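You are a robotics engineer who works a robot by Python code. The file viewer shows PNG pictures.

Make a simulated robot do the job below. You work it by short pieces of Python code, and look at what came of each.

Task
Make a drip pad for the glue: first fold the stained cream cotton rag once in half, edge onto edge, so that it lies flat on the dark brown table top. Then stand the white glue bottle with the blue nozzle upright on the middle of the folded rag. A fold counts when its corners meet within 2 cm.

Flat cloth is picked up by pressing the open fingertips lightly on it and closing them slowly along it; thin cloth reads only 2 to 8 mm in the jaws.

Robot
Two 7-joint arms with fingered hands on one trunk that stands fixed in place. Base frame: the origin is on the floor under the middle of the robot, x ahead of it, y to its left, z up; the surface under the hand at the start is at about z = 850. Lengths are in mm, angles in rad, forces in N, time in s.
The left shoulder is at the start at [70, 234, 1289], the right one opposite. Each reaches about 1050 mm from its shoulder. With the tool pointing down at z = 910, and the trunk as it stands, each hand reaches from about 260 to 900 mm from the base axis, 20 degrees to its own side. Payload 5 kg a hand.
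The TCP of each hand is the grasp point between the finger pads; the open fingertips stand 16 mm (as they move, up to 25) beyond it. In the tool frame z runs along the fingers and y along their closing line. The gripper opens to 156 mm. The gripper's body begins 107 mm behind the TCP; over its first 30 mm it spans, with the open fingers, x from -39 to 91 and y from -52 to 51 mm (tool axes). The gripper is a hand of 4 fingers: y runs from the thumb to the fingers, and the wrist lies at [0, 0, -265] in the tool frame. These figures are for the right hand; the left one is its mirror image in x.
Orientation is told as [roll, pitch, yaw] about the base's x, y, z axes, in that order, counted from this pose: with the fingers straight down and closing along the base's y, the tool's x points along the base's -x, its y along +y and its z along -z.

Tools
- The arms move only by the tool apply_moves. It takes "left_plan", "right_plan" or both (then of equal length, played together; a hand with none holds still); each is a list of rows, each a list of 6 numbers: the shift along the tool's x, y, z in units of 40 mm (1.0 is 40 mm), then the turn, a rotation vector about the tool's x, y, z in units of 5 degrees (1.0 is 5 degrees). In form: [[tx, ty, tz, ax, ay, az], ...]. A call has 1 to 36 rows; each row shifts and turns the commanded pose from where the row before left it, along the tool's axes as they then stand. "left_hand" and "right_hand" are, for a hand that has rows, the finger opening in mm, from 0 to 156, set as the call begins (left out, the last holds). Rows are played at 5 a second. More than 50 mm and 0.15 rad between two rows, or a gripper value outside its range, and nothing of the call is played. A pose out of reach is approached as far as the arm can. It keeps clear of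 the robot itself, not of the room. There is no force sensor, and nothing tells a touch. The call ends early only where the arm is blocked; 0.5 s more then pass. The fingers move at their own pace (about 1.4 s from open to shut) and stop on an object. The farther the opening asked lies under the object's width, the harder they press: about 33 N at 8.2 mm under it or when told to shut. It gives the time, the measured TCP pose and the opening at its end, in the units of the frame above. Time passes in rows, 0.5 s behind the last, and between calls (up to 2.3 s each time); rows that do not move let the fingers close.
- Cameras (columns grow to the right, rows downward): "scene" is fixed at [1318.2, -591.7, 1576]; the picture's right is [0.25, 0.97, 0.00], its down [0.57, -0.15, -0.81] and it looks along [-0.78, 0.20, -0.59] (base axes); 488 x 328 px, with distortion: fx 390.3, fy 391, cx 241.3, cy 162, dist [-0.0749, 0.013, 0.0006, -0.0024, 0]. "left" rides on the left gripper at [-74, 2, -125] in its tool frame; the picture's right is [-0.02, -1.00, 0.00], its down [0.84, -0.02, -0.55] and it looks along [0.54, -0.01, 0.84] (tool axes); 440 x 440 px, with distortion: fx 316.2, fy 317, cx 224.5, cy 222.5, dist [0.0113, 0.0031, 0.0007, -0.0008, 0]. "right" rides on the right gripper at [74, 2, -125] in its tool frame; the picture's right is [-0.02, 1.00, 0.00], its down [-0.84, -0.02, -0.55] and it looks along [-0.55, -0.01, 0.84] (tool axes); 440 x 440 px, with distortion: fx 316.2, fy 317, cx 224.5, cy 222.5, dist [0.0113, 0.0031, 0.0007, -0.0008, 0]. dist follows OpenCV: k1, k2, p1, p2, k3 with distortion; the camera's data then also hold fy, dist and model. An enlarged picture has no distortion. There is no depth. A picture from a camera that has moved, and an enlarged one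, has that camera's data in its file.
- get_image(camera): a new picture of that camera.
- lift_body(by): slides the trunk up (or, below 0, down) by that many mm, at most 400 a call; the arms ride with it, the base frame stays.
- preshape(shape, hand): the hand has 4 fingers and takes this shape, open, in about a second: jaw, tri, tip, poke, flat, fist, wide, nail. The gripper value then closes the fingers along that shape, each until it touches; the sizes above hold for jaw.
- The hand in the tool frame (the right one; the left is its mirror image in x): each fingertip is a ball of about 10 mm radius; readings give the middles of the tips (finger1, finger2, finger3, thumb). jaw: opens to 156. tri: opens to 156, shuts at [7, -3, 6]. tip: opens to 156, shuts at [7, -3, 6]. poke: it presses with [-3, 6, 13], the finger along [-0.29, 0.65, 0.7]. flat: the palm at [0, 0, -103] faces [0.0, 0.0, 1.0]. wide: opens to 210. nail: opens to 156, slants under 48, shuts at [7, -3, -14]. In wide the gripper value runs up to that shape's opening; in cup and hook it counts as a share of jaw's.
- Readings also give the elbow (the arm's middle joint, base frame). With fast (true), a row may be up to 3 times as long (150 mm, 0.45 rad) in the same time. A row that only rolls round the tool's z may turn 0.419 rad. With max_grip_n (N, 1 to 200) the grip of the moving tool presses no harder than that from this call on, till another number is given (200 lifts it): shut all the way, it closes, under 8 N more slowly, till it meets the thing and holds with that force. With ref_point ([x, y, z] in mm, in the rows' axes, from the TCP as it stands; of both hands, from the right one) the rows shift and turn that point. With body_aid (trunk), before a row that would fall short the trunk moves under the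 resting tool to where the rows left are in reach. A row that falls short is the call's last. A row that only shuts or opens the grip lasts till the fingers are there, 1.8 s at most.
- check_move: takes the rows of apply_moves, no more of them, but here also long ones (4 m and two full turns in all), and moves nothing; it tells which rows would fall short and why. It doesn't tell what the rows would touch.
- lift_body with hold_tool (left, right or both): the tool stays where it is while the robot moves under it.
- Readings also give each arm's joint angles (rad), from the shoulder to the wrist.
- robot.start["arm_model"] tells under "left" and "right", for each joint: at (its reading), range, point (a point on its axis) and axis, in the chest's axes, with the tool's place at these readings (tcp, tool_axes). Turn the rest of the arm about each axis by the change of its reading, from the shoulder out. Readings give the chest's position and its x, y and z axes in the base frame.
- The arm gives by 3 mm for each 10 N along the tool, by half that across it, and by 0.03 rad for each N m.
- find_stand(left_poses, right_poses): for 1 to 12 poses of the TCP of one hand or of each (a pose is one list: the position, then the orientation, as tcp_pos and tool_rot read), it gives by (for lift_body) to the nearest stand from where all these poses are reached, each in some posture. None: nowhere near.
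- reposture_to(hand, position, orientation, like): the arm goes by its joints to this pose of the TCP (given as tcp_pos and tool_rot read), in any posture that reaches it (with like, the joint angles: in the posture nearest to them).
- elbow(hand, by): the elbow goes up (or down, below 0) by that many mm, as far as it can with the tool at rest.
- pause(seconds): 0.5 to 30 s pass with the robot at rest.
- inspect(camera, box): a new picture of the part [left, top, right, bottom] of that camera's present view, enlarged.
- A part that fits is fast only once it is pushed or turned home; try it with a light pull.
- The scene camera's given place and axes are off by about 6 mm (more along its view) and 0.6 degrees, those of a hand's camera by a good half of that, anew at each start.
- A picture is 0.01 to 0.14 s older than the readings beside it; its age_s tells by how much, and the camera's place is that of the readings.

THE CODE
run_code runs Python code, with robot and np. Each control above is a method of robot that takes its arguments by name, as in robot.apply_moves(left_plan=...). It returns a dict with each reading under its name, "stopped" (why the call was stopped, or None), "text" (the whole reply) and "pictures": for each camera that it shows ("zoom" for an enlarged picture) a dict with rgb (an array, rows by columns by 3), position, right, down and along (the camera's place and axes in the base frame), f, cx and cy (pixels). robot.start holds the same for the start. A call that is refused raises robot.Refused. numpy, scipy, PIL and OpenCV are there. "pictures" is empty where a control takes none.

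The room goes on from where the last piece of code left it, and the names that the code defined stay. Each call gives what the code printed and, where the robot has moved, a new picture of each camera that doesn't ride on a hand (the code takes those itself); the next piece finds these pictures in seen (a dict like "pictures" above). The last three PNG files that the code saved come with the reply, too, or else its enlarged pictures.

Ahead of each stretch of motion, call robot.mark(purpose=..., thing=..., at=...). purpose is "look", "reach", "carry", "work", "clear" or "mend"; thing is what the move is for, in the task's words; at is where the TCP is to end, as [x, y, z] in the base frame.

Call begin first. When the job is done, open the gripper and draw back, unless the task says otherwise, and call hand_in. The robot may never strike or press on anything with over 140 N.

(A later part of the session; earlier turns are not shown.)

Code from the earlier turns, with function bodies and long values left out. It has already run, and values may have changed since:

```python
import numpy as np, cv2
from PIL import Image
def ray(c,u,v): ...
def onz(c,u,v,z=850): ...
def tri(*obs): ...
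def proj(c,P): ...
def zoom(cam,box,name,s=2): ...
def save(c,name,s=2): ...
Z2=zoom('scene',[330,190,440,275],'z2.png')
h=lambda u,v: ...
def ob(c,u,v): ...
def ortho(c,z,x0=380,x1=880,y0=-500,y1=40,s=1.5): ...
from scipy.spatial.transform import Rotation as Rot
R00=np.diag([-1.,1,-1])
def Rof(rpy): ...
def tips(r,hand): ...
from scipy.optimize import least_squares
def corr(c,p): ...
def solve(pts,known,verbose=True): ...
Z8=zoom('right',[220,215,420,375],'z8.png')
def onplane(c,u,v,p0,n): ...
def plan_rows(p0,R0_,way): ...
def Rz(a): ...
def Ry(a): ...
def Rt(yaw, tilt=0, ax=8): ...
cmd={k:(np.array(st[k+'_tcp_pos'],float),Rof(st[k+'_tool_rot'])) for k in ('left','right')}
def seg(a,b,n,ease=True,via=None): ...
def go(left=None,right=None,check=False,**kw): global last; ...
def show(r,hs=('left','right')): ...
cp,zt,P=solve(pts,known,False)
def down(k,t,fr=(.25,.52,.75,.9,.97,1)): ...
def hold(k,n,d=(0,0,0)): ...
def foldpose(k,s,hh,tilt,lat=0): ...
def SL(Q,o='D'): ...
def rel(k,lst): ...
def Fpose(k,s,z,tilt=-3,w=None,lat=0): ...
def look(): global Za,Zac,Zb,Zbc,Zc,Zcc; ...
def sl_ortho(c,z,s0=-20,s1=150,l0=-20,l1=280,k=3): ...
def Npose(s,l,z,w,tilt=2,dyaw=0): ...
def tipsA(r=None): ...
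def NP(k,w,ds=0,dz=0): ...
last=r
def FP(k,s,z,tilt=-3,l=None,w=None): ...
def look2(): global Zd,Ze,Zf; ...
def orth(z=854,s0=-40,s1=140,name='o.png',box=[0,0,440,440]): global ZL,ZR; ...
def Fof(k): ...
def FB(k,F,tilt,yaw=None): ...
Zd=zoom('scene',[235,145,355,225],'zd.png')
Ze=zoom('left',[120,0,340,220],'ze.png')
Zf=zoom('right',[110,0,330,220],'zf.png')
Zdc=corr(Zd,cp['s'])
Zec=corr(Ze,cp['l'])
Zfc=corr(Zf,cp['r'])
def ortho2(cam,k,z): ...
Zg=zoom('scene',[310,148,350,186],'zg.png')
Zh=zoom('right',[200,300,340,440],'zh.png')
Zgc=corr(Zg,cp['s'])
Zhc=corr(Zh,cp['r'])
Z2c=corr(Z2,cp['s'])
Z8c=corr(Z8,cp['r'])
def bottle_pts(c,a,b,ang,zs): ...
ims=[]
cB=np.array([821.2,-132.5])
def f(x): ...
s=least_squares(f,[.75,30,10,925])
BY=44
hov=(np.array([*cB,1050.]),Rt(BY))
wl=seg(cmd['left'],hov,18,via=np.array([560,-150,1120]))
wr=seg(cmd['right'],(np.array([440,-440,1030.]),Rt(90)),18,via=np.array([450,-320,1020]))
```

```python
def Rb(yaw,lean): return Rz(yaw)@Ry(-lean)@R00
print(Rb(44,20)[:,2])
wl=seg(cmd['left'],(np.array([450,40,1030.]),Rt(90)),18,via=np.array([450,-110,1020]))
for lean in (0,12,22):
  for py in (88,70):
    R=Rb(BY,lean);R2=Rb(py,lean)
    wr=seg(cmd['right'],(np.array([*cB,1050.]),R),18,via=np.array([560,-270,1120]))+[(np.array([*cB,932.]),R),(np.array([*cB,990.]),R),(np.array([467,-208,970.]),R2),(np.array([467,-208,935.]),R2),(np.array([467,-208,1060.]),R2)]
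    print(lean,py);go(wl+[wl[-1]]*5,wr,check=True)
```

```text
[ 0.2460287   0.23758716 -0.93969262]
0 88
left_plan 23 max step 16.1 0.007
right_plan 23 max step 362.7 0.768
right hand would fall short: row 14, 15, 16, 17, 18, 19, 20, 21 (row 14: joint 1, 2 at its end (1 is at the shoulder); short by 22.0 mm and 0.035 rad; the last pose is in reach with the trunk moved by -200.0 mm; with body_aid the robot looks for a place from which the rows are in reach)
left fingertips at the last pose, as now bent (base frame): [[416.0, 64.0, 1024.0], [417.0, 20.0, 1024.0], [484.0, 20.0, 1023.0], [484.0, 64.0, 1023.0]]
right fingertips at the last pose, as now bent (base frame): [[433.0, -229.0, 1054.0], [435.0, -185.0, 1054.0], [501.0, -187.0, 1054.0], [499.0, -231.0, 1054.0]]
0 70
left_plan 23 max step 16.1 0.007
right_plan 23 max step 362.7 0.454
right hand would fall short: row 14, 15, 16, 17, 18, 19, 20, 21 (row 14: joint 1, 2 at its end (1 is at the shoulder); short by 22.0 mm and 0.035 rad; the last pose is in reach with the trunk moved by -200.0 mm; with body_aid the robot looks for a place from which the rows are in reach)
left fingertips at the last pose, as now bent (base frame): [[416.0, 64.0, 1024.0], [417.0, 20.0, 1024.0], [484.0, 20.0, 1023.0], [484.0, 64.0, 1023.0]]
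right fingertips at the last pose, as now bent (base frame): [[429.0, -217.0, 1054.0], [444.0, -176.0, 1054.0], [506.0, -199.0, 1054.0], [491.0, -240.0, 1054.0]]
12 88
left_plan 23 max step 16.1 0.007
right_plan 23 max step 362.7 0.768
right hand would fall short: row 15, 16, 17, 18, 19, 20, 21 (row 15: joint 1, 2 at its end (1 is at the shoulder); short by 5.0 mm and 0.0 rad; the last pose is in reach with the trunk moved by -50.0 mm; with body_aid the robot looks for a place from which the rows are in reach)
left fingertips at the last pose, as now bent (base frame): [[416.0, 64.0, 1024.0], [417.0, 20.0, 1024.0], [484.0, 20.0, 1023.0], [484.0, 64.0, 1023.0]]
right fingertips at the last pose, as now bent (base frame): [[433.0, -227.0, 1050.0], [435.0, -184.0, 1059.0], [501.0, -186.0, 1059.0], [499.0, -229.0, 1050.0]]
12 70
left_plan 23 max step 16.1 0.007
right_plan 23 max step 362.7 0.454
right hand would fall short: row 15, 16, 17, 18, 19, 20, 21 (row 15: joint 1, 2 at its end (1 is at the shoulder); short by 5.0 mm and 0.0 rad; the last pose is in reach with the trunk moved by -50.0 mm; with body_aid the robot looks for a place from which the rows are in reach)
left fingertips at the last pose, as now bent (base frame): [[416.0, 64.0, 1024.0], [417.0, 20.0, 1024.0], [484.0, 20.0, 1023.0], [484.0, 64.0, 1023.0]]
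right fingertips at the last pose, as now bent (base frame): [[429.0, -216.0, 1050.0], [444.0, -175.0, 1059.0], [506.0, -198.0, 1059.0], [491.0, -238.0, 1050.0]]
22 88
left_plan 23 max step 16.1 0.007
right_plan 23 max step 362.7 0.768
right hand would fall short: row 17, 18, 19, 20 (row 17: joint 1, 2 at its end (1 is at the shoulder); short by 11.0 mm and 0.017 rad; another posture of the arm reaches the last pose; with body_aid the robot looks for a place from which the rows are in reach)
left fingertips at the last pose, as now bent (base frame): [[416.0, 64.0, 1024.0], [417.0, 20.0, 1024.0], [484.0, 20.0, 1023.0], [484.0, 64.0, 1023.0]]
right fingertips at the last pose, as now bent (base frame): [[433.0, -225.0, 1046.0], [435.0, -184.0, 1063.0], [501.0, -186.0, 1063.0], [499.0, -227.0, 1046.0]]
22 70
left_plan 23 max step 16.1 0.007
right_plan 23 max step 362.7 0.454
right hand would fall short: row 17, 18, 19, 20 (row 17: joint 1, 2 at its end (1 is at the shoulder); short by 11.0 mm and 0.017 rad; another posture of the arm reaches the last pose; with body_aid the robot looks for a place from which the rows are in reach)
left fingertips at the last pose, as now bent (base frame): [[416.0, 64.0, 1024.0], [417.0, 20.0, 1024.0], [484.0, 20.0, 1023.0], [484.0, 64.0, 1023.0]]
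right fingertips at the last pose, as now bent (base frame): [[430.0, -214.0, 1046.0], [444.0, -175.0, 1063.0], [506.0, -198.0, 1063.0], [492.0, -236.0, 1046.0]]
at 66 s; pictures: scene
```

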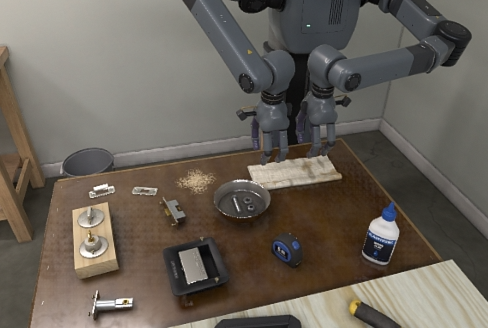

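```python
def gp(c,z,R): return (np.array([c[0],c[1],z])-6.2*R[:,2],R)   # fingertip centre on the bottle's axis
cR=np.array([467.5,-208])
for lean in (30,40,50):
  for py in (88,65):
    R=Rb(BY,lean);R2=Rb(py,lean);g=gp(cB,915,R)
    pre=(g[0]-110*R[:,2],R)
    wr=seg(cmd['right'],pre,16,via=np.array([560,-280,1040]))+[g,(g[0]+[0,0,50],R),gp(cR,955,R2),gp(cR,918,R2),(gp(cR,918,R2)[0]-130*R2[:,2],R2)]
    print(lean,py,pre[0].round(0));go(wl[:16]+[wl[15]]*5,wr,check=True)
```

```text
30 88 [ 779. -173. 1016.]
left_plan 21 max step 16.1 0.007
right_plan 21 max step 359.9 0.768
right hand would fall short: row 17, 18 (row 17: joint 1, 2 at its end (1 is at the shoulder); short by 54.0 mm and 0.0 rad; another posture of the arm reaches the last pose; with body_aid the robot looks for a place from which the rows are in reach)
left fingertips at the last pose, as now bent (base frame): [[415.0, 43.0, 1023.0], [416.0, -1.0, 1023.0], [483.0, -1.0, 1021.0], [483.0, 43.0, 1021.0]]
right fingertips at the last pose, as now bent (base frame): [[432.0, -291.0, 1020.0], [433.0, -253.0, 1042.0], [499.0, -255.0, 1042.0], [498.0, -293.0, 1020.0]]
30 65 [ 779. -173. 1016.]
left_plan 21 max step 16.1 0.007
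right_plan 21 max step 361.0 0.367
right hand would fall short: row 17, 18 (row 17: joint 1, 2 at its end (1 is at the shoulder); short by 54.0 mm and 0.0 rad; another posture of the arm reaches the last pose; with body_aid the robot looks for a place from which the rows are in reach)
left fingertips at the last pose, as now bent (base frame): [[415.0, 43.0, 1023.0], [416.0, -1.0, 1023.0], [483.0, -1.0, 1021.0], [483.0, 43.0, 1021.0]]
right fingertips at the last pose, as now bent (base frame): [[402.0, -270.0, 1020.0], [418.0, -236.0, 1042.0], [478.0, -263.0, 1042.0], [462.0, -298.0, 1020.0]]
40 88 [ 767. -184. 1004.]
left_plan 21 max step 16.1 0.007
right_plan 21 max step 359.4 0.768
right hand would fall short: row 17 (row 17: joint 1, 2 at its end (1 is at the shoulder); short by 26.0 mm and 0.0 rad; another posture of the arm reaches the last pose; with body_aid the robot looks for a place from which the rows are in reach)
left fingertips at the last pose, as now bent (base frame): [[415.0, 43.0, 1023.0], [416.0, -1.0, 1023.0], [483.0, -1.0, 1021.0], [483.0, 43.0, 1021.0]]
right fingertips at the last pose, as now bent (base frame): [[431.0, -308.0, 1004.0], [432.0, -274.0, 1032.0], [498.0, -276.0, 1032.0], [497.0, -310.0, 1004.0]]
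40 65 [ 767. -184. 1004.]
left_plan 21 max step 16.1 0.007
right_plan 21 max step 360.8 0.367
right hand would fall short: row 17 (row 17: joint 1, 2 at its end (1 is at the shoulder); short by 26.0 mm and 0.0 rad; another posture of the arm reaches the last pose; with body_aid the robot looks for a place from which the rows are in reach)
left fingertips at the last pose, as now bent (base frame): [[415.0, 43.0, 1023.0], [416.0, -1.0, 1023.0], [483.0, -1.0, 1021.0], [483.0, 43.0, 1021.0]]
right fingertips at the last pose, as now bent (base frame): [[395.0, -285.0, 1004.0], [409.0, -255.0, 1032.0], [469.0, -283.0, 1032.0], [455.0, -313.0, 1004.0]]
50 88 [ 757. -194.  990.]
left_plan 21 max step 16.1 0.007
right_plan 21 max step 358.9 0.768
right hand would fall short: row 17 (row 17: joint 1, 2 at its end (1 is at the shoulder); short by 15.0 mm and 0.0 rad; another posture of the arm reaches the last pose; with body_aid the robot looks for a place from which the rows are in reach)
left fingertips at the last pose, as now bent (base frame): [[415.0, 43.0, 1023.0], [416.0, -1.0, 1023.0], [483.0, -1.0, 1021.0], [483.0, 43.0, 1021.0]]
right fingertips at the last pose, as now bent (base frame): [[431.0, -321.0, 985.0], [432.0, -292.0, 1019.0], [498.0, -295.0, 1019.0], [497.0, -323.0, 985.0]]
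50 65 [ 757. -194.  990.]
left_plan 21 max step 16.1 0.007
right_plan 21 max step 360.6 0.367
right hand would fall short: row 17 (row 17: joint 1, 2 at its end (1 is at the shoulder); short by 15.0 mm and 0.0 rad; another posture of the arm reaches the last pose; with body_aid the robot looks for a place from which the rows are in reach)
left fingertips at the last pose, as now bent (base frame): [[415.0, 43.0, 1023.0], [416.0, -1.0, 1023.0], [483.0, -1.0, 1021.0], [483.0, 43.0, 1021.0]]
right fingertips at the last pose, as now bent (base frame): [[390.0, -297.0, 985.0], [402.0, -271.0, 1019.0], [461.0, -299.0, 1019.0], [449.0, -325.0, 985.0]]
at 66 s; pictures: scene
```

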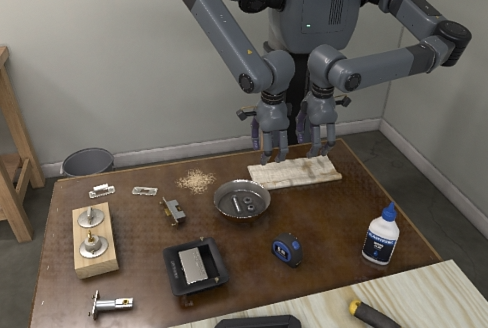

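```python
AM=robot.start['arm_model']
def fk(k,q,chest=np.array([0,0,1289.])):
    m=AM[k];R=np.eye(3);t=np.zeros(3);pts_=[]
    for i in range(7):
        a=np.array(m['axis'][i]);p=np.array(m['point'][i]);Ri=Rot.from_rotvec(a/np.linalg.norm(a)*(q[i]-m['at'][i])).as_matrix()
        pts_.append(R@p+t+chest)
        t=R@(p-Ri@p)+t;R=R@Ri
    return R@np.array(m['tcp'])+t+chest,R@np.array(m['tool_axes']).T,pts_
q0=np.array(last['right_joint angles']);print(q0,fk('right',q0)[0],last['right_tcp_pos'],last['right_elbow'],last['chest position'])
def ik(k,pose,q,dz=0,margin=.03):
    rg=np.array(AM[k]['range']);ch=np.array([0,0,1289.+dz])
    def f(x):
        p,R,_=fk(k,x,ch);return np.r_[p-pose[0],300*Rot.from_matrix(R.T@pose[1]).as_rotvec(),.5*(x-q)]
    s=least_squares(f,np.clip(q,rg[:,0]+margin+1e-3,rg[:,1]-margin-1e-3),bounds=(rg[:,0]+margin,rg[:,1]-margin))
    return s.x,np.linalg.norm(s.fun[:3]),np.linalg.norm(s.fun[3:6])/300
for lean in (30,45,60):
  for dz in (0,-80,-160):
    R=Rb(BY,lean);g=gp(cB,918,R);q=q0.copy()
    for pose in seg(cmd['right'],g,8): q,e,er=ik('right',pose,q,dz)
    print(lean,dz,q.round(2),round(e,1),round(er,3),fk('right',q,np.array([0,0,1289.+dz]))[2][3].round(0))
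R=Rb(BY,40);g=gp(cB,918,R)
for qs in ([1.3,.3,1.5,1.2,1.8,1.2,0],[1.3,.3,1.,1.2,-1.2,-1.2,0],[1.0,.3,0,1.2,0,1,0]):
    q,e,er=ik('right',g,np.array(qs,float));print(q.round(2),round(e,1),fk('right',q)[2][3].round(0))
```

```text
[-0.571  2.265  0.112  2.039 -1.138  0.934  0.522] [ 450.78538804 -290.52634657  933.87565072] [450.6, -291.2, 933.1] [220.7, -498.5, 1463.5] [0.5, -0.7, 1289.2]
30 0 [-1.12  2.54  0.49  1.43 -0.46  0.38  0.78] 48.6 0.066 [ 351. -421. 1392.]
30 -80 [-1.12  2.54  0.64  1.31 -0.64  0.59  0.95] 17.4 0.032 [ 352. -417. 1316.]
30 -160 [-1.12  2.54  0.81  1.21 -0.76  0.81  1.04] 0.0 0.0 [ 352. -414. 1241.]
45 0 [-1.12  2.54  0.52  1.7   1.56  0.   -1.2 ] 27.1 0.028 [ 351. -420. 1393.]
45 -80 [-1.12  2.49  0.52  1.47 -0.04  0.28  0.36] 0.0 0.0 [ 343. -434. 1309.]
45 -160 [-1.04  2.43  0.63  1.44 -0.41  0.43  0.72] 0.0 0.0 [ 323. -449. 1247.]
60 0 [-1.12  2.54  0.45  1.73  1.92  0.3  -1.57] 33.5 0.031 [ 350. -422. 1391.]
60 -80 [-1.12  2.43  0.58  1.72  1.67  0.18 -1.38] 0.0 0.0 [ 333. -448. 1305.]
60 -160 [-1.12  2.28  0.67  1.68  0.44  0.14 -0.26] 0.0 0.0 [ 300. -488. 1212.]
[ 1.85 -0.37  2.54  1.37  1.87  1.01 -0.41] 24.8 [ 399. -123. 1354.]
[ 1.89 -0.37  2.54  1.15 -1.39 -0.94  2.97] 12.8 [ 396. -123. 1368.]
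[ 0.93  0.69 -0.96  1.19 -1.75  0.91  1.04] 0.0 [ 313. -435. 1132.]
at 66 s; pictures: none, as the robot has not moved
```

```python
DZ=150;up=lambda w:[(p+[0,0,DZ],R) for p,R in w]
lean=38;R=Rb(BY,lean);R2=Rb(88,lean);g=gp(cB,917,R)
pre=(g[0]-105*R[:,2],R)
wr=seg(cmd['right'],pre,14,via=np.array([570,-280,1030]))
wl=seg(cmd['left'],(np.array([450,30,1020.]),Rt(90)),14,via=np.array([450,-100,1010]))
pl=gp(cR,920,R2)
rest=seg(pre,g,3)+[(g[0]+[0,0,45],R)]+seg((g[0]+[0,0,45],R),gp(cR,950,R2),6)+[pl,(pl[0]-130*R2[:,2],R2)]
go(up([cmd['left']]+wl+[wl[-1]]*len(rest)),up([cmd['right']]+wr+rest),check=True)
q=q0.copy()
for pose in [cmd['right']]+wr[::3]+rest:
    q,e,er=ik('right',pose,q,-DZ);print(pose[0].round(0),q.round(2),round(e,1),fk('right',q,np.array([0,0,1289.-DZ]))[2][3].round(0))
go(wl,wr,check=True)
```

```text
left_plan 27 max step 150.0 0.009
right_plan 27 max step 150.0 0.16
every row is in reach
left fingertips at the last pose, as now bent (base frame): [[415.0, 54.0, 1164.0], [416.0, 10.0, 1164.0], [483.0, 9.0, 1163.0], [483.0, 53.0, 1163.0]]
right fingertips at the last pose, as now bent (base frame): [[431.0, -304.0, 1159.0], [432.0, -270.0, 1186.0], [498.0, -272.0, 1186.0], [497.0, -307.0, 1159.0]]
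[ 452. -292.  934.] [-0.2   2.22  0.1   2.06 -1.    1.26  0.46] 0.0 [ 145. -512. 1343.]
[ 462. -290.  942.] [-0.2   2.21  0.1   2.04 -0.98  1.26  0.47] 0.0 [ 144. -514. 1341.]
[ 513. -281.  972.] [-0.23  2.19  0.15  1.93 -0.88  1.21  0.53] 0.0 [ 149. -516. 1335.]
[ 591. -258. 1000.] [-0.35  2.22  0.25  1.8  -0.74  1.07  0.63] 0.0 [ 175. -508. 1334.]
[ 681. -222. 1010.] [-0.54  2.3   0.35  1.66 -0.6   0.86  0.74] 0.0 [ 220. -489. 1331.]
[ 755. -188. 1007.] [-0.7   2.39  0.44  1.55 -0.49  0.68  0.82] 0.0 [ 264. -464. 1322.]
[ 786. -167.  980.] [-0.82  2.45  0.49  1.48 -0.44  0.6   0.82] 0.0 [ 294. -447. 1309.]
[ 805. -148.  946.] [-0.93  2.5   0.52  1.42 -0.41  0.56  0.8 ] 0.0 [ 320. -430. 1291.]
[ 818. -135.  922.] [-1.01  2.54  0.56  1.36 -0.41  0.54  0.8 ] 0.0 [ 337. -419. 1275.]
[ 818. -135.  967.] [-0.94  2.54  0.57  1.36 -0.43  0.6   0.84] 0.0 [ 328. -419. 1293.]
[ 777. -144.  965.] [-0.89  2.43  0.56  1.48 -0.47  0.62  0.76] 0.0 [ 303. -449. 1292.]
[ 716. -158.  963.] [-0.81  2.28  0.54  1.63 -0.54  0.68  0.66] 0.0 [ 265. -489. 1285.]
[ 643. -173.  961.] [-0.71  2.1   0.5   1.78 -0.63  0.78  0.54] 0.0 [ 216. -529. 1265.]
[ 570. -189.  958.] [-0.59  1.9   0.43  1.91 -0.76  0.93  0.46] 0.0 [ 165. -561. 1229.]
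[ 508. -203.  956.] [-0.5   1.69  0.42  2.   -0.91  1.12  0.43] 0.0 [ 122. -581. 1173.]
[ 467. -212.  955.] [-0.48  1.52  0.47  2.06 -1.02  1.28  0.41] 0.0 [  95. -585. 1124.]
[ 467. -212.  925.] [-0.52  1.52  0.43  2.06 -1.04  1.23  0.37] 0.0 [  93. -585. 1119.]
[ 465. -292. 1027.] [-0.42  1.41  0.64  1.93 -1.01  1.58  0.39] 0.0 [  79. -583. 1095.]
left_plan 14 max step 18.9 0.009
right_plan 14 max step 32.8 0.098
every row is in reach
left fingertips at the last pose, as now bent (base frame): [[415.0, 54.0, 1014.0], [416.0, 10.0, 1014.0], [483.0, 9.0, 1013.0], [483.0, 53.0, 1013.0]]
right fingertips at the last pose, as now bent (base frame): [[739.0, -166.0, 986.0], [764.0, -142.0, 1013.0], [810.0, -189.0, 1013.0], [785.0, -213.0, 986.0]]
at 66 s; pictures: scene
```

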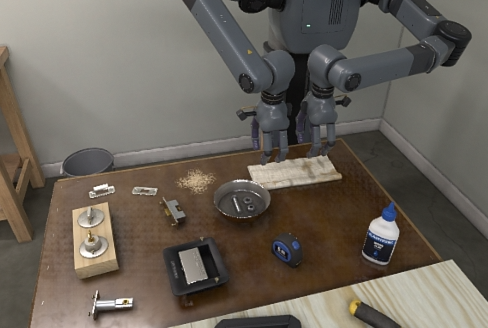

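```python
robot.mark(purpose='reach',thing='white glue bottle',at=[float(a) for a in g[0]])
r=robot.lift_body(by=-165,hold_tool='both');last=r;show(r);print(r['chest position'],r['right_joint angles'],r['left_joint angles'])
for k in cmd:
    e=np.linalg.norm(np.array(r[k+'_tcp_pos'])-cmd[k][0])
    if e>2.5: cmd[k]=(np.array(r[k+'_tcp_pos'],float),Rof(r[k+'_tool_rot']))
wr=seg(cmd['right'],pre,14,via=np.array([570,-280,1030]))
wl=seg(cmd['left'],(np.array([450,30,1020.]),Rt(90)),14,via=np.array([450,-100,1010]))
a=dict(left_plan=plan_rows(*cmd['left'],wl+[wl[-1]]*len(rest)),right_plan=plan_rows(*cmd['right'],wr+rest))
t=robot.check_move(**a)['text'];print(t)
if t.startswith('every row'):
    r=go(wl,wr,right_hand=85,max_grip_n=200);r6=r
    Rg=robot.get_image(camera='right')['pictures']['right'];save(Rg,'rg.png')
    Zd=zoom('scene',[300,150,440,275],'zd.png')
```

```text
t 68.4 stopped None
left tcp [451.7, -150.1, 934.2] err [-0.1  1.2 -0. ] rot [0.092, -0.002, 1.582] w 47.0 
   tips [[-22.5, 33.9, 6.5], [22.6, 32.5, 5.8], [21.9, -34.0, 7.4], [-22.8, -34.4, 7.0]] z [930.9 931.4 923.7 924.1]
right tcp [450.9, -292.0, 933.5] err [-1.4 -0.5 -0.2] rot [0.097, 0.0, 1.583] w 47.4 
   tips [[22.1, 32.5, 5.2], [-22.3, 32.9, 6.5], [-22.3, -33.6, 6.0], [22.1, -33.0, 6.3]] z [931.5 930.2 924.3 924. ]
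[0.0, -0.7, 1125.5] [-0.169, 2.227, 0.096, 2.063, -0.977, 1.281, 0.449] [1.487, 0.166, -1.337, 1.539, -1.569, 1.806, 1.386]
every row is in reach
left fingertips at the last pose, as now bent (base frame): [[415.0, 54.0, 1013.0], [416.0, 10.0, 1014.0], [483.0, 9.0, 1013.0], [483.0, 53.0, 1012.0]]
right fingertips at the last pose, as now bent (base frame): [[431.0, -304.0, 1009.0], [432.0, -270.0, 1036.0], [498.0, -272.0, 1036.0], [497.0, -307.0, 1009.0]]
t 72.5 stopped None
left tcp [448.1, 30.7, 1018.1] err [-1.9  0.7 -1.9] rot [0.001, 0.001, 1.571] w 47.0 
   tips [[-22.5, 33.9, 6.5], [22.6, 32.5, 5.8], [21.9, -34.0, 7.4], [-22.8, -34.4, 7.0]] z [1011.6 1012.4 1010.7 1011. ]
right tcp [771.8, -180.5, 1006.1] err [-0.2 -0.4  1.5] rot [0.001, -0.66, 0.765] w 84.1 
   tips [[22.6, 51.6, 6.3], [-21.6, 52.9, 5.9], [-22.0, -50.3, 6.6], [22.4, -51.5, 6.7]] z [ 987.3 1014.7 1014.3  987. ]
at 73 s; pictures: scene, rg.png, zd.png
```

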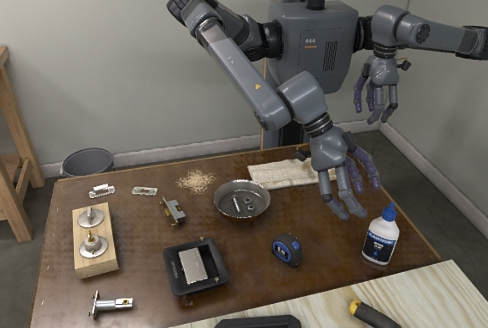

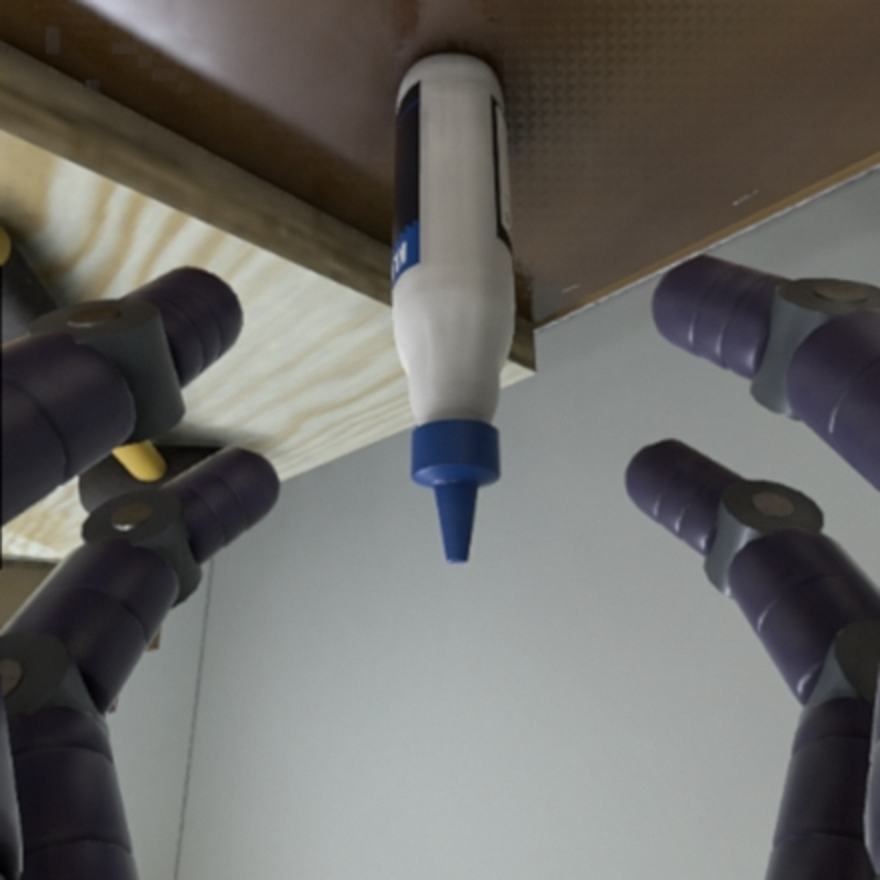

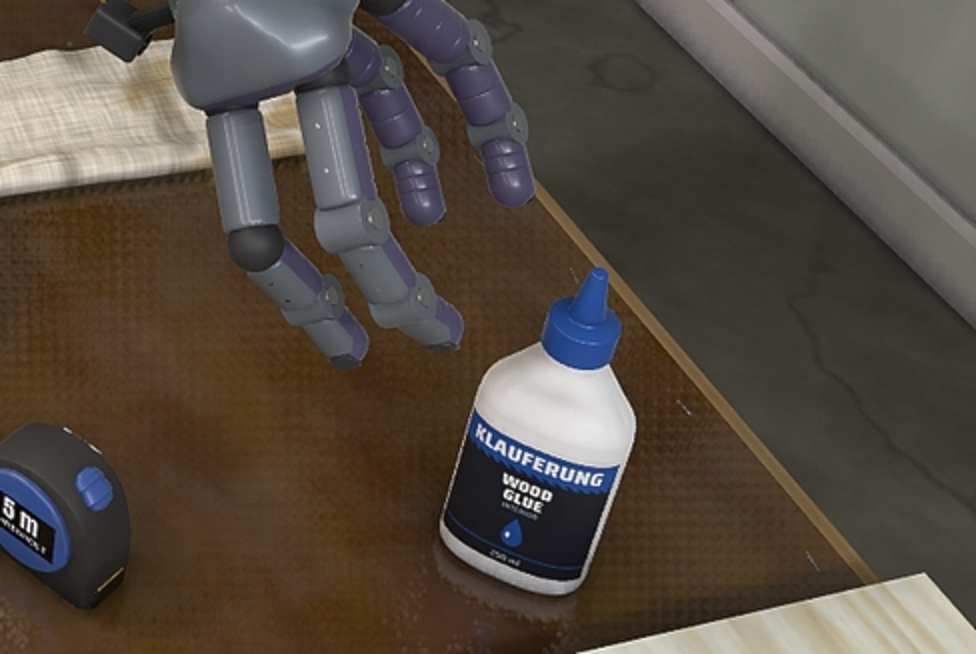

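```python
Rgc=corr(Rg,cp['r']);Zdc=corr(Zd,cp['s'])
print('nozzle',tri(ob(Rgc,457,561),ob(Zdc,599,271)),'ply corner',tri(ob(Rgc,535,372),ob(Zdc,925,573)))
print(proj(Rgc,[[*cB,z] for z in (852,917,940,1026)])*2+.5)
print(proj(Rgc,tips(r6,'right'))*2+.5)
print((g[0]+np.array(r6['right_fingertips'])@g[1].T).round(0))
```

```text
nozzle (array([ 820.7, -132.5, 1025.4]), [0.4, 0.4]) ply corner (array([900.3,  13.8, 885.1]), [0.8, 0.8])
[[449.25831253 125.49440571]
 [451.67081561 264.21753521]
 [452.62082453 319.51610838]
 [456.74356401 564.29562591]]
[[702.12748693 307.44744614]
 [671.99113689 483.25977642]
 [248.18426232 489.66117162]
 [201.21315961 316.86739796]]
[[ 773. -108.  903.]
 [ 797.  -83.  931.]
 [ 869. -156.  930.]
 [ 844. -182.  903.]]
at 73 s; pictures: none, as the robot has not moved
```

```python
r=go(None,seg(cmd['right'],g,7))
if r['stopped'] is None and np.linalg.norm(np.array(r['right_tcp_pos'])-g[0])<5:
    r=go(None,hold('right',4),right_hand=0,max_grip_n=20);r7=r
Rg=robot.get_image(camera='right')['pictures']['right'];save(Rg,'rg.png')
Zd=zoom('scene',[300,150,440,275],'zd.png')
```

```text
t 74.6 stopped None
right tcp [818.0, -135.3, 919.6] err [-0.5 -0.1 -2.3] rot [0.001, -0.66, 0.765] w 84.1 
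   tips [[22.6, 51.6, 6.3], [-21.6, 52.9, 5.9], [-22.0, -50.3, 6.6], [22.4, -51.5, 6.7]] z [900.8 928.2 927.8 900.5]
t 78.2 stopped None
right tcp [817.6, -135.1, 919.4] err [-0.9  0.1 -2.5] rot [0.002, -0.659, 0.764] w 33.6 
   tips [[21.8, 26.5, 6.4], [-21.7, 25.4, 6.7], [-22.1, -24.8, 5.2], [21.6, -23.9, 4.7]] z [901.  927.4 928.8 902.4]
at 78 s; pictures: scene, rg.png, zd.png
```

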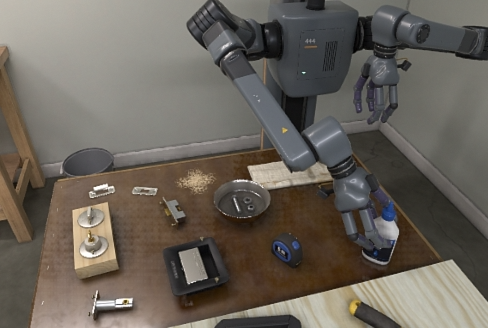

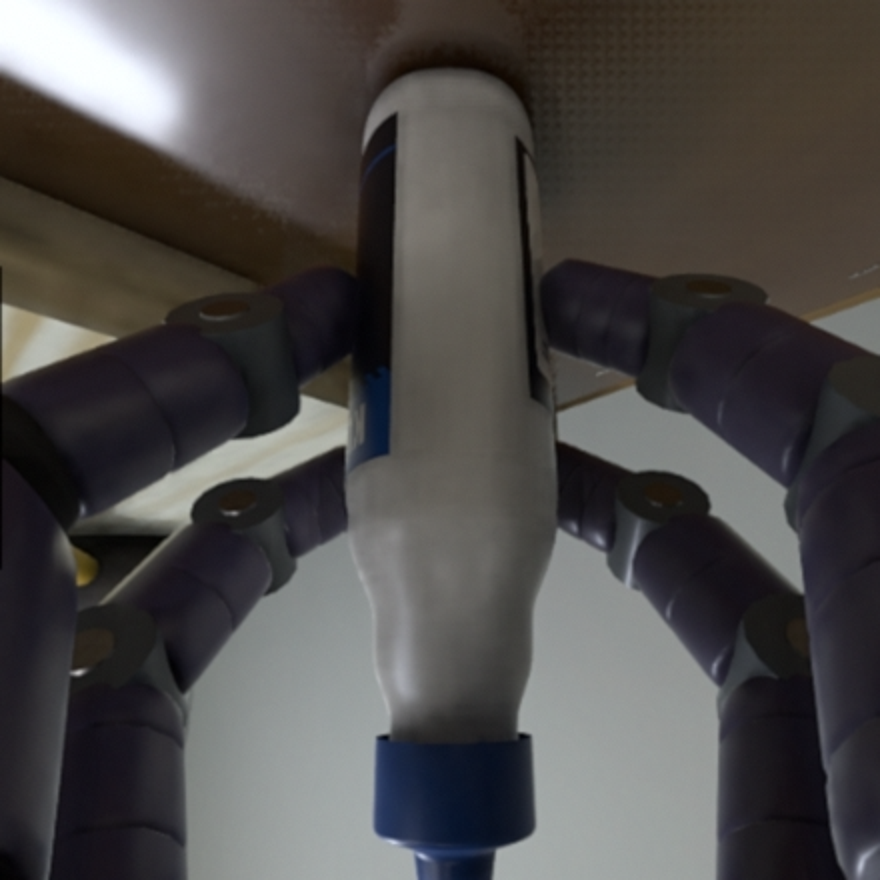

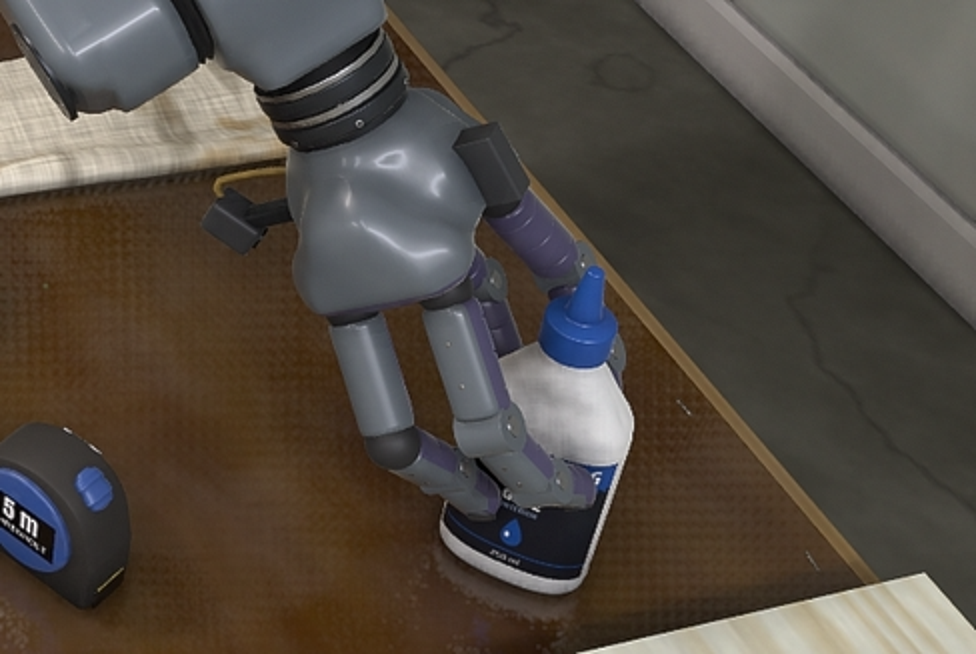

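```python
cR=np.array([468.0,-209.0]);R2=Rb(88,lean)
pl=gp(cR,917+3,R2)
a0=(g[0]+[0,0,38],g[1]);b0=(pl[0]+[0,0,24],R2)
w=[(g[0]+[0,0,dz],g[1]) for dz in (5,14,26)]+[a0]+seg(a0,b0,18,via=(a0[0]+b0[0])/2+[30,0,50])
robot.mark(purpose='carry',thing='white glue bottle',at=[float(a) for a in pl[0]])
go(None,w,check=True)
r=go(None,w);r8=r
Rg2=robot.get_image(camera='right')['pictures']['right'];save(Rg2,'rg.png')
Lg=robot.get_image(camera='left')['pictures']['left'];save(Lg,'lg.png')
Zd=zoom('scene',[230,100,370,210],'zd.png')
```

```text
right_plan 22 max step 26.1 0.055
every row is in reach
right fingertips at the last pose, as now bent (base frame): [[441.0, -225.0, 930.0], [443.0, -191.0, 958.0], [493.0, -193.0, 958.0], [492.0, -227.0, 930.0]]
t 83.0 stopped None
right tcp [468.8, -212.2, 949.4] err [0.9 0.6 0.5] rot [0.0, -0.663, 1.534] w 33.9 
   tips [[21.8, 26.5, 6.4], [-21.7, 25.4, 6.7], [-22.1, -24.8, 5.2], [21.6, -23.9, 4.7]] z [930.9 957.5 958.9 932.4]
at 83 s; pictures: scene, rg.png, lg.png, zd.png
```

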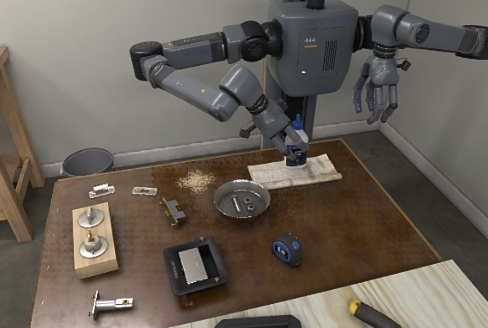

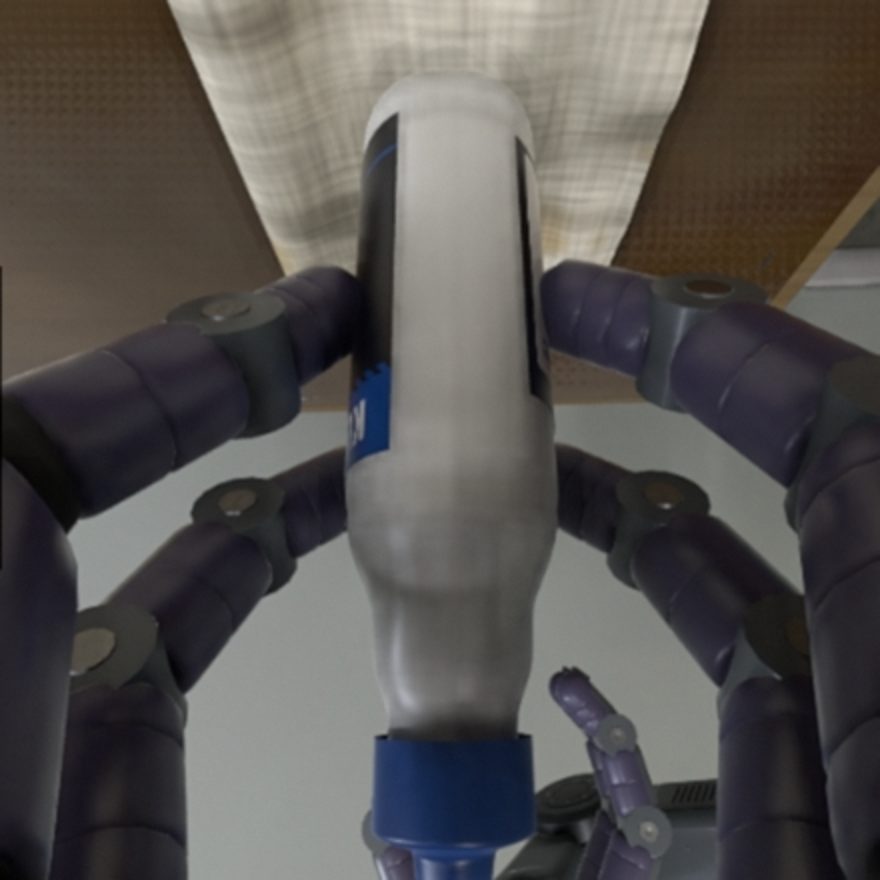

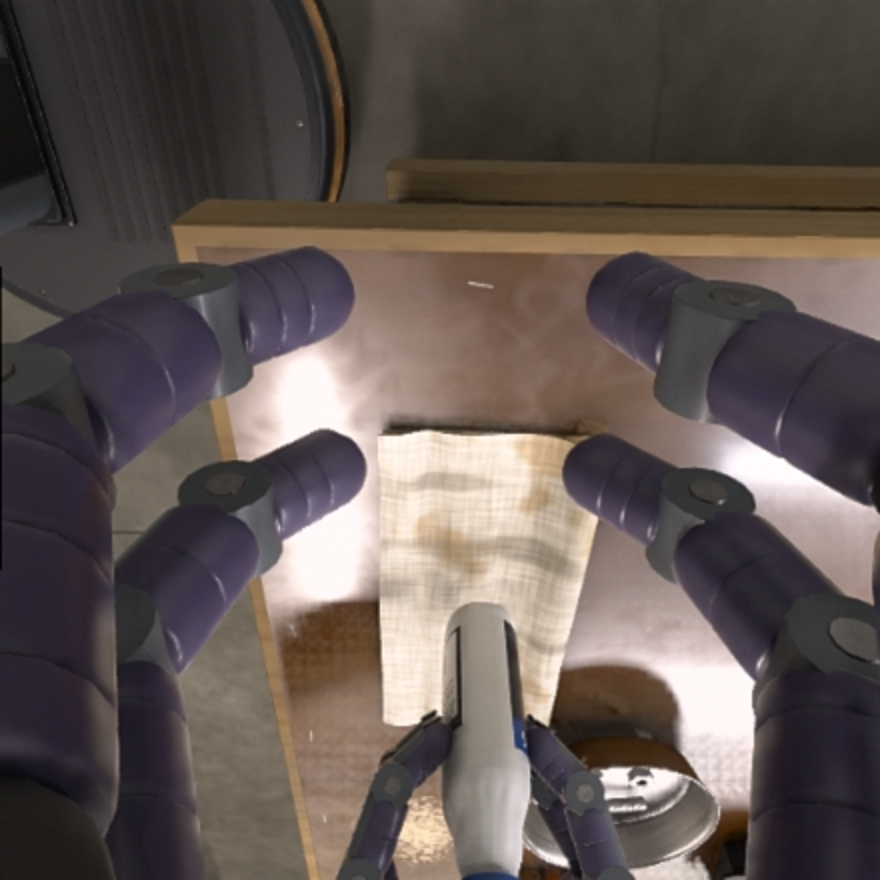

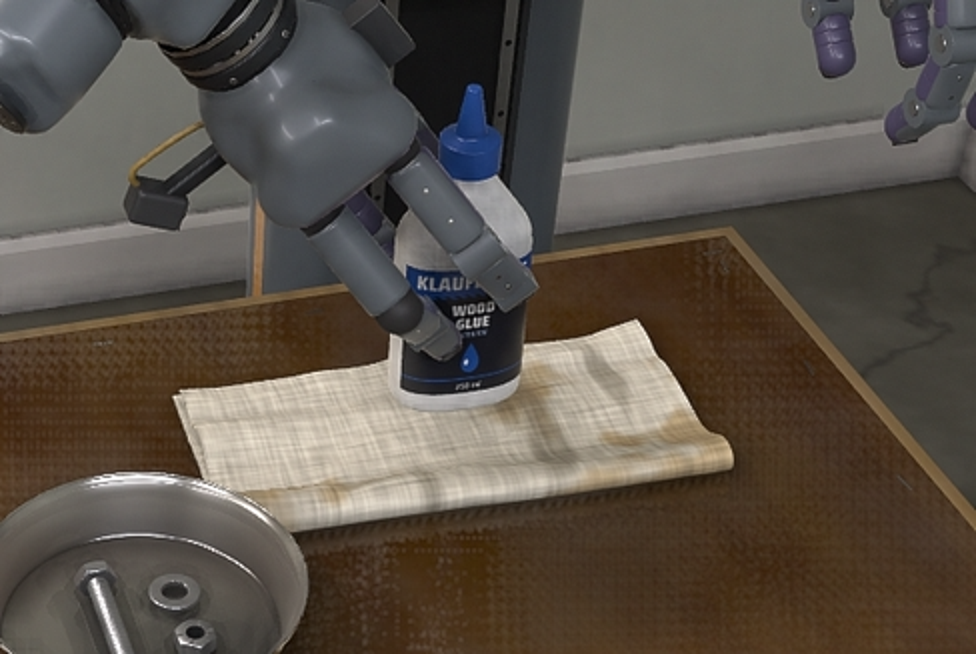

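```python
p0=cmd['right'][0].copy()
w=[(np.array([p0[0],p0[1],z]),R2) for z in (943,936,930,926,923.5,921.8,920.6)]
r=go(None,w)
Rg3=robot.get_image(camera='right')['pictures']['right'];save(Rg3,'rg.png')
Zd=zoom('scene',[260,115,345,195],'zd.png');Ze=zoom('left',[170,190,320,400],'ze.png')
```

```text
t 84.6 stopped None
right tcp [466.9, -212.7, 922.4] err [-1.   0.1  1.8] rot [0.002, -0.663, 1.532] w 33.9 
   tips [[21.8, 26.5, 6.4], [-21.7, 25.4, 6.7], [-22.1, -24.8, 5.2], [21.6, -23.9, 4.7]] z [904.  930.5 931.9 905.4]
at 85 s; pictures: scene, rg.png, zd.png, ze.png
```

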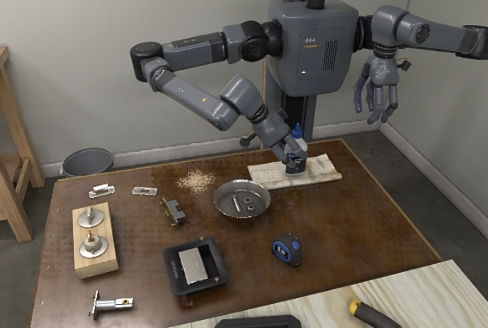

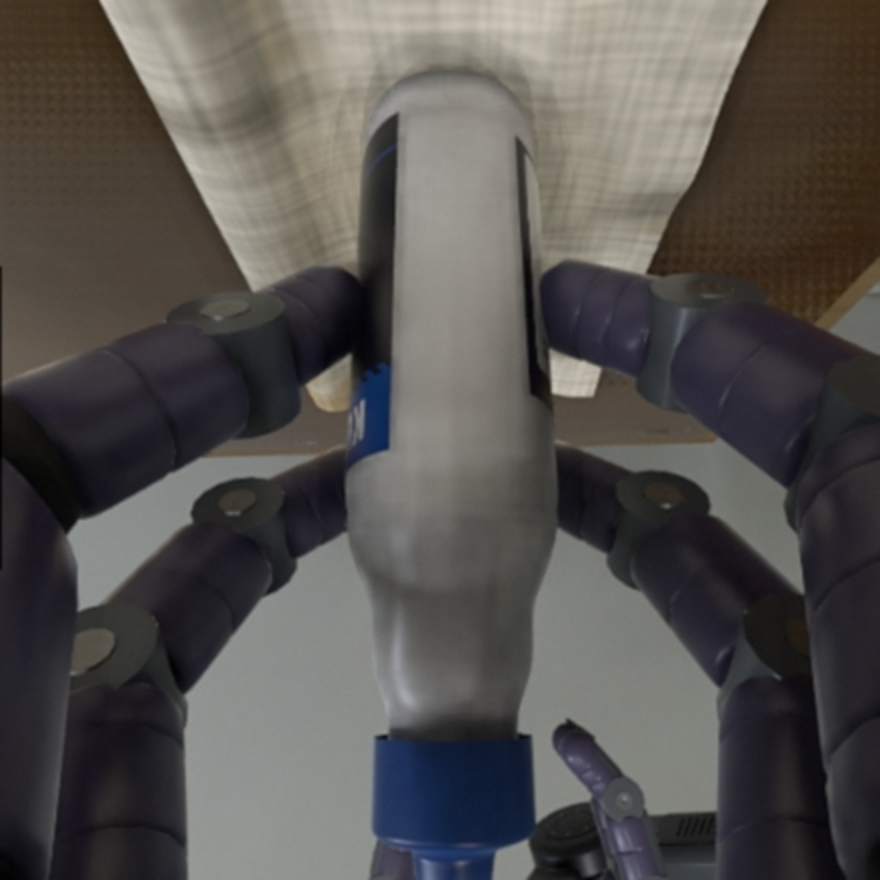

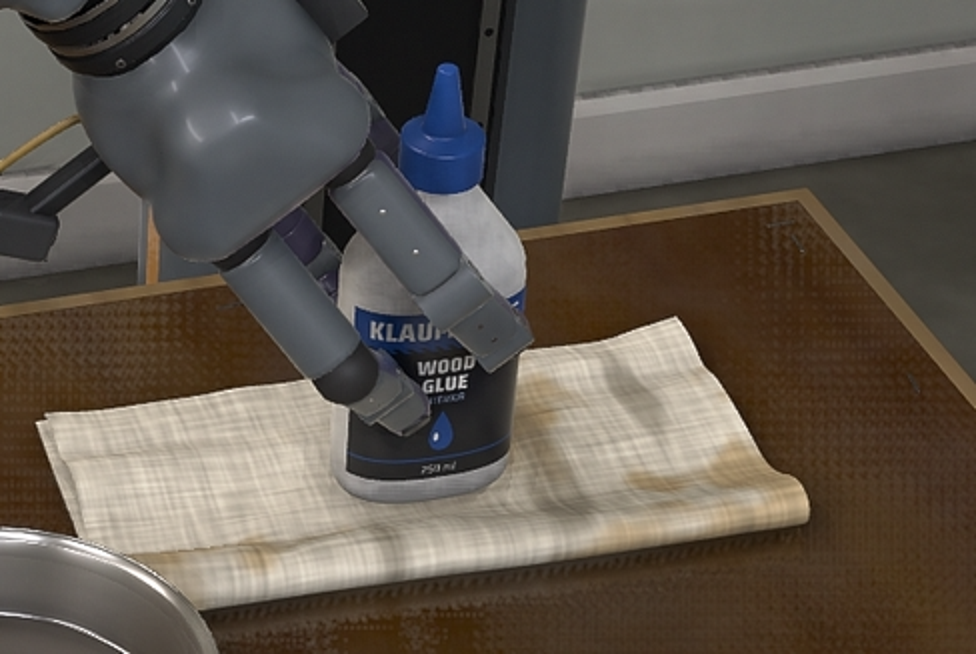

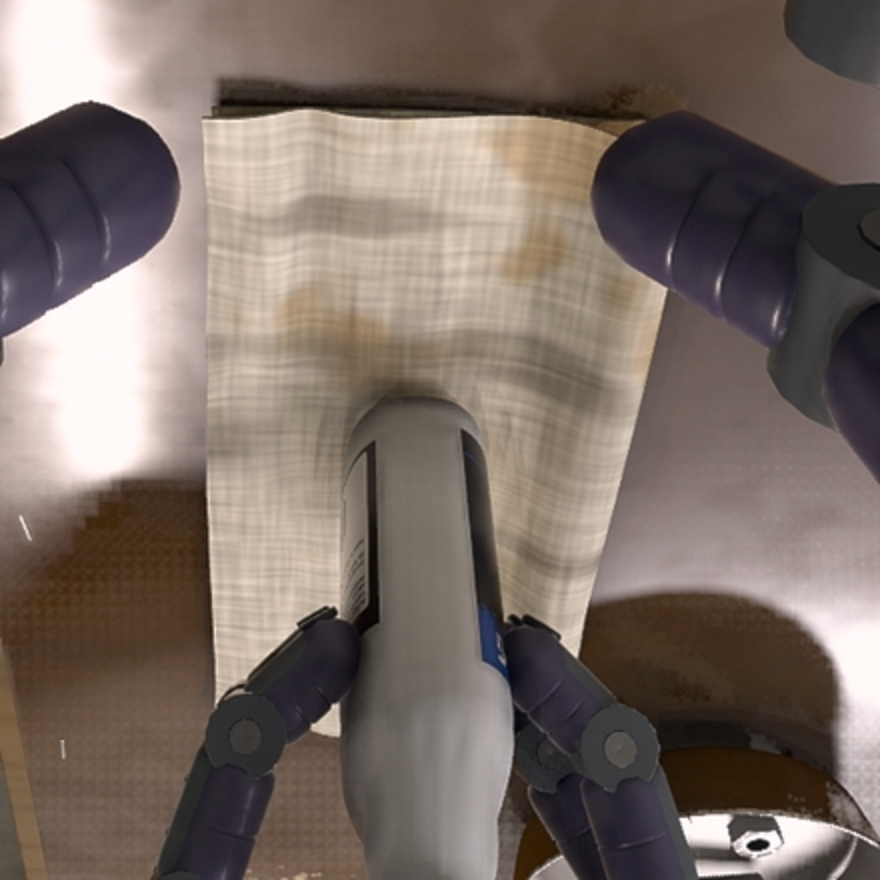

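```python
p0=cmd['right'][0]+[0,0,-1.0]
end=(p0-150*R2[:,2]+[0,-40,0],R2)
w=[(p0,R2)]*4+seg((p0,R2),end,9,via=p0-90*R2[:,2])
robot.mark(purpose='clear',thing='white glue bottle',at=[float(a) for a in end[0]])
go(None,w,check=True)
r=go(None,w,right_hand=100,max_grip_n=200)
Zd=zoom('scene',[235,112,355,200],'zd.png');Ze=zoom('left',[170,190,320,400],'ze.png');Rg4=robot.get_image(camera='right')['pictures']['right'];save(Rg4,'rg.png')
```

```text
right_plan 13 max step 25.3 0.0
every row is in reach
right fingertips at the last pose, as now bent (base frame): [[438.0, -358.0, 1020.0], [440.0, -323.0, 1047.0], [490.0, -325.0, 1047.0], [489.0, -359.0, 1020.0]]
t 88.1 stopped None
right tcp [464.4, -344.2, 1039.0] err [-0.2  0.9  1.2] rot [0.002, -0.663, 1.532] w 97.8 
   tips [[21.1, 58.7, 6.0], [-22.6, 59.0, 6.2], [-22.3, -58.9, 6.2], [22.2, -58.9, 5.7]] z [1021.4 1048.1 1047.7 1020.8]
at 88 s; pictures: scene, zd.png, ze.png, rg.png
```

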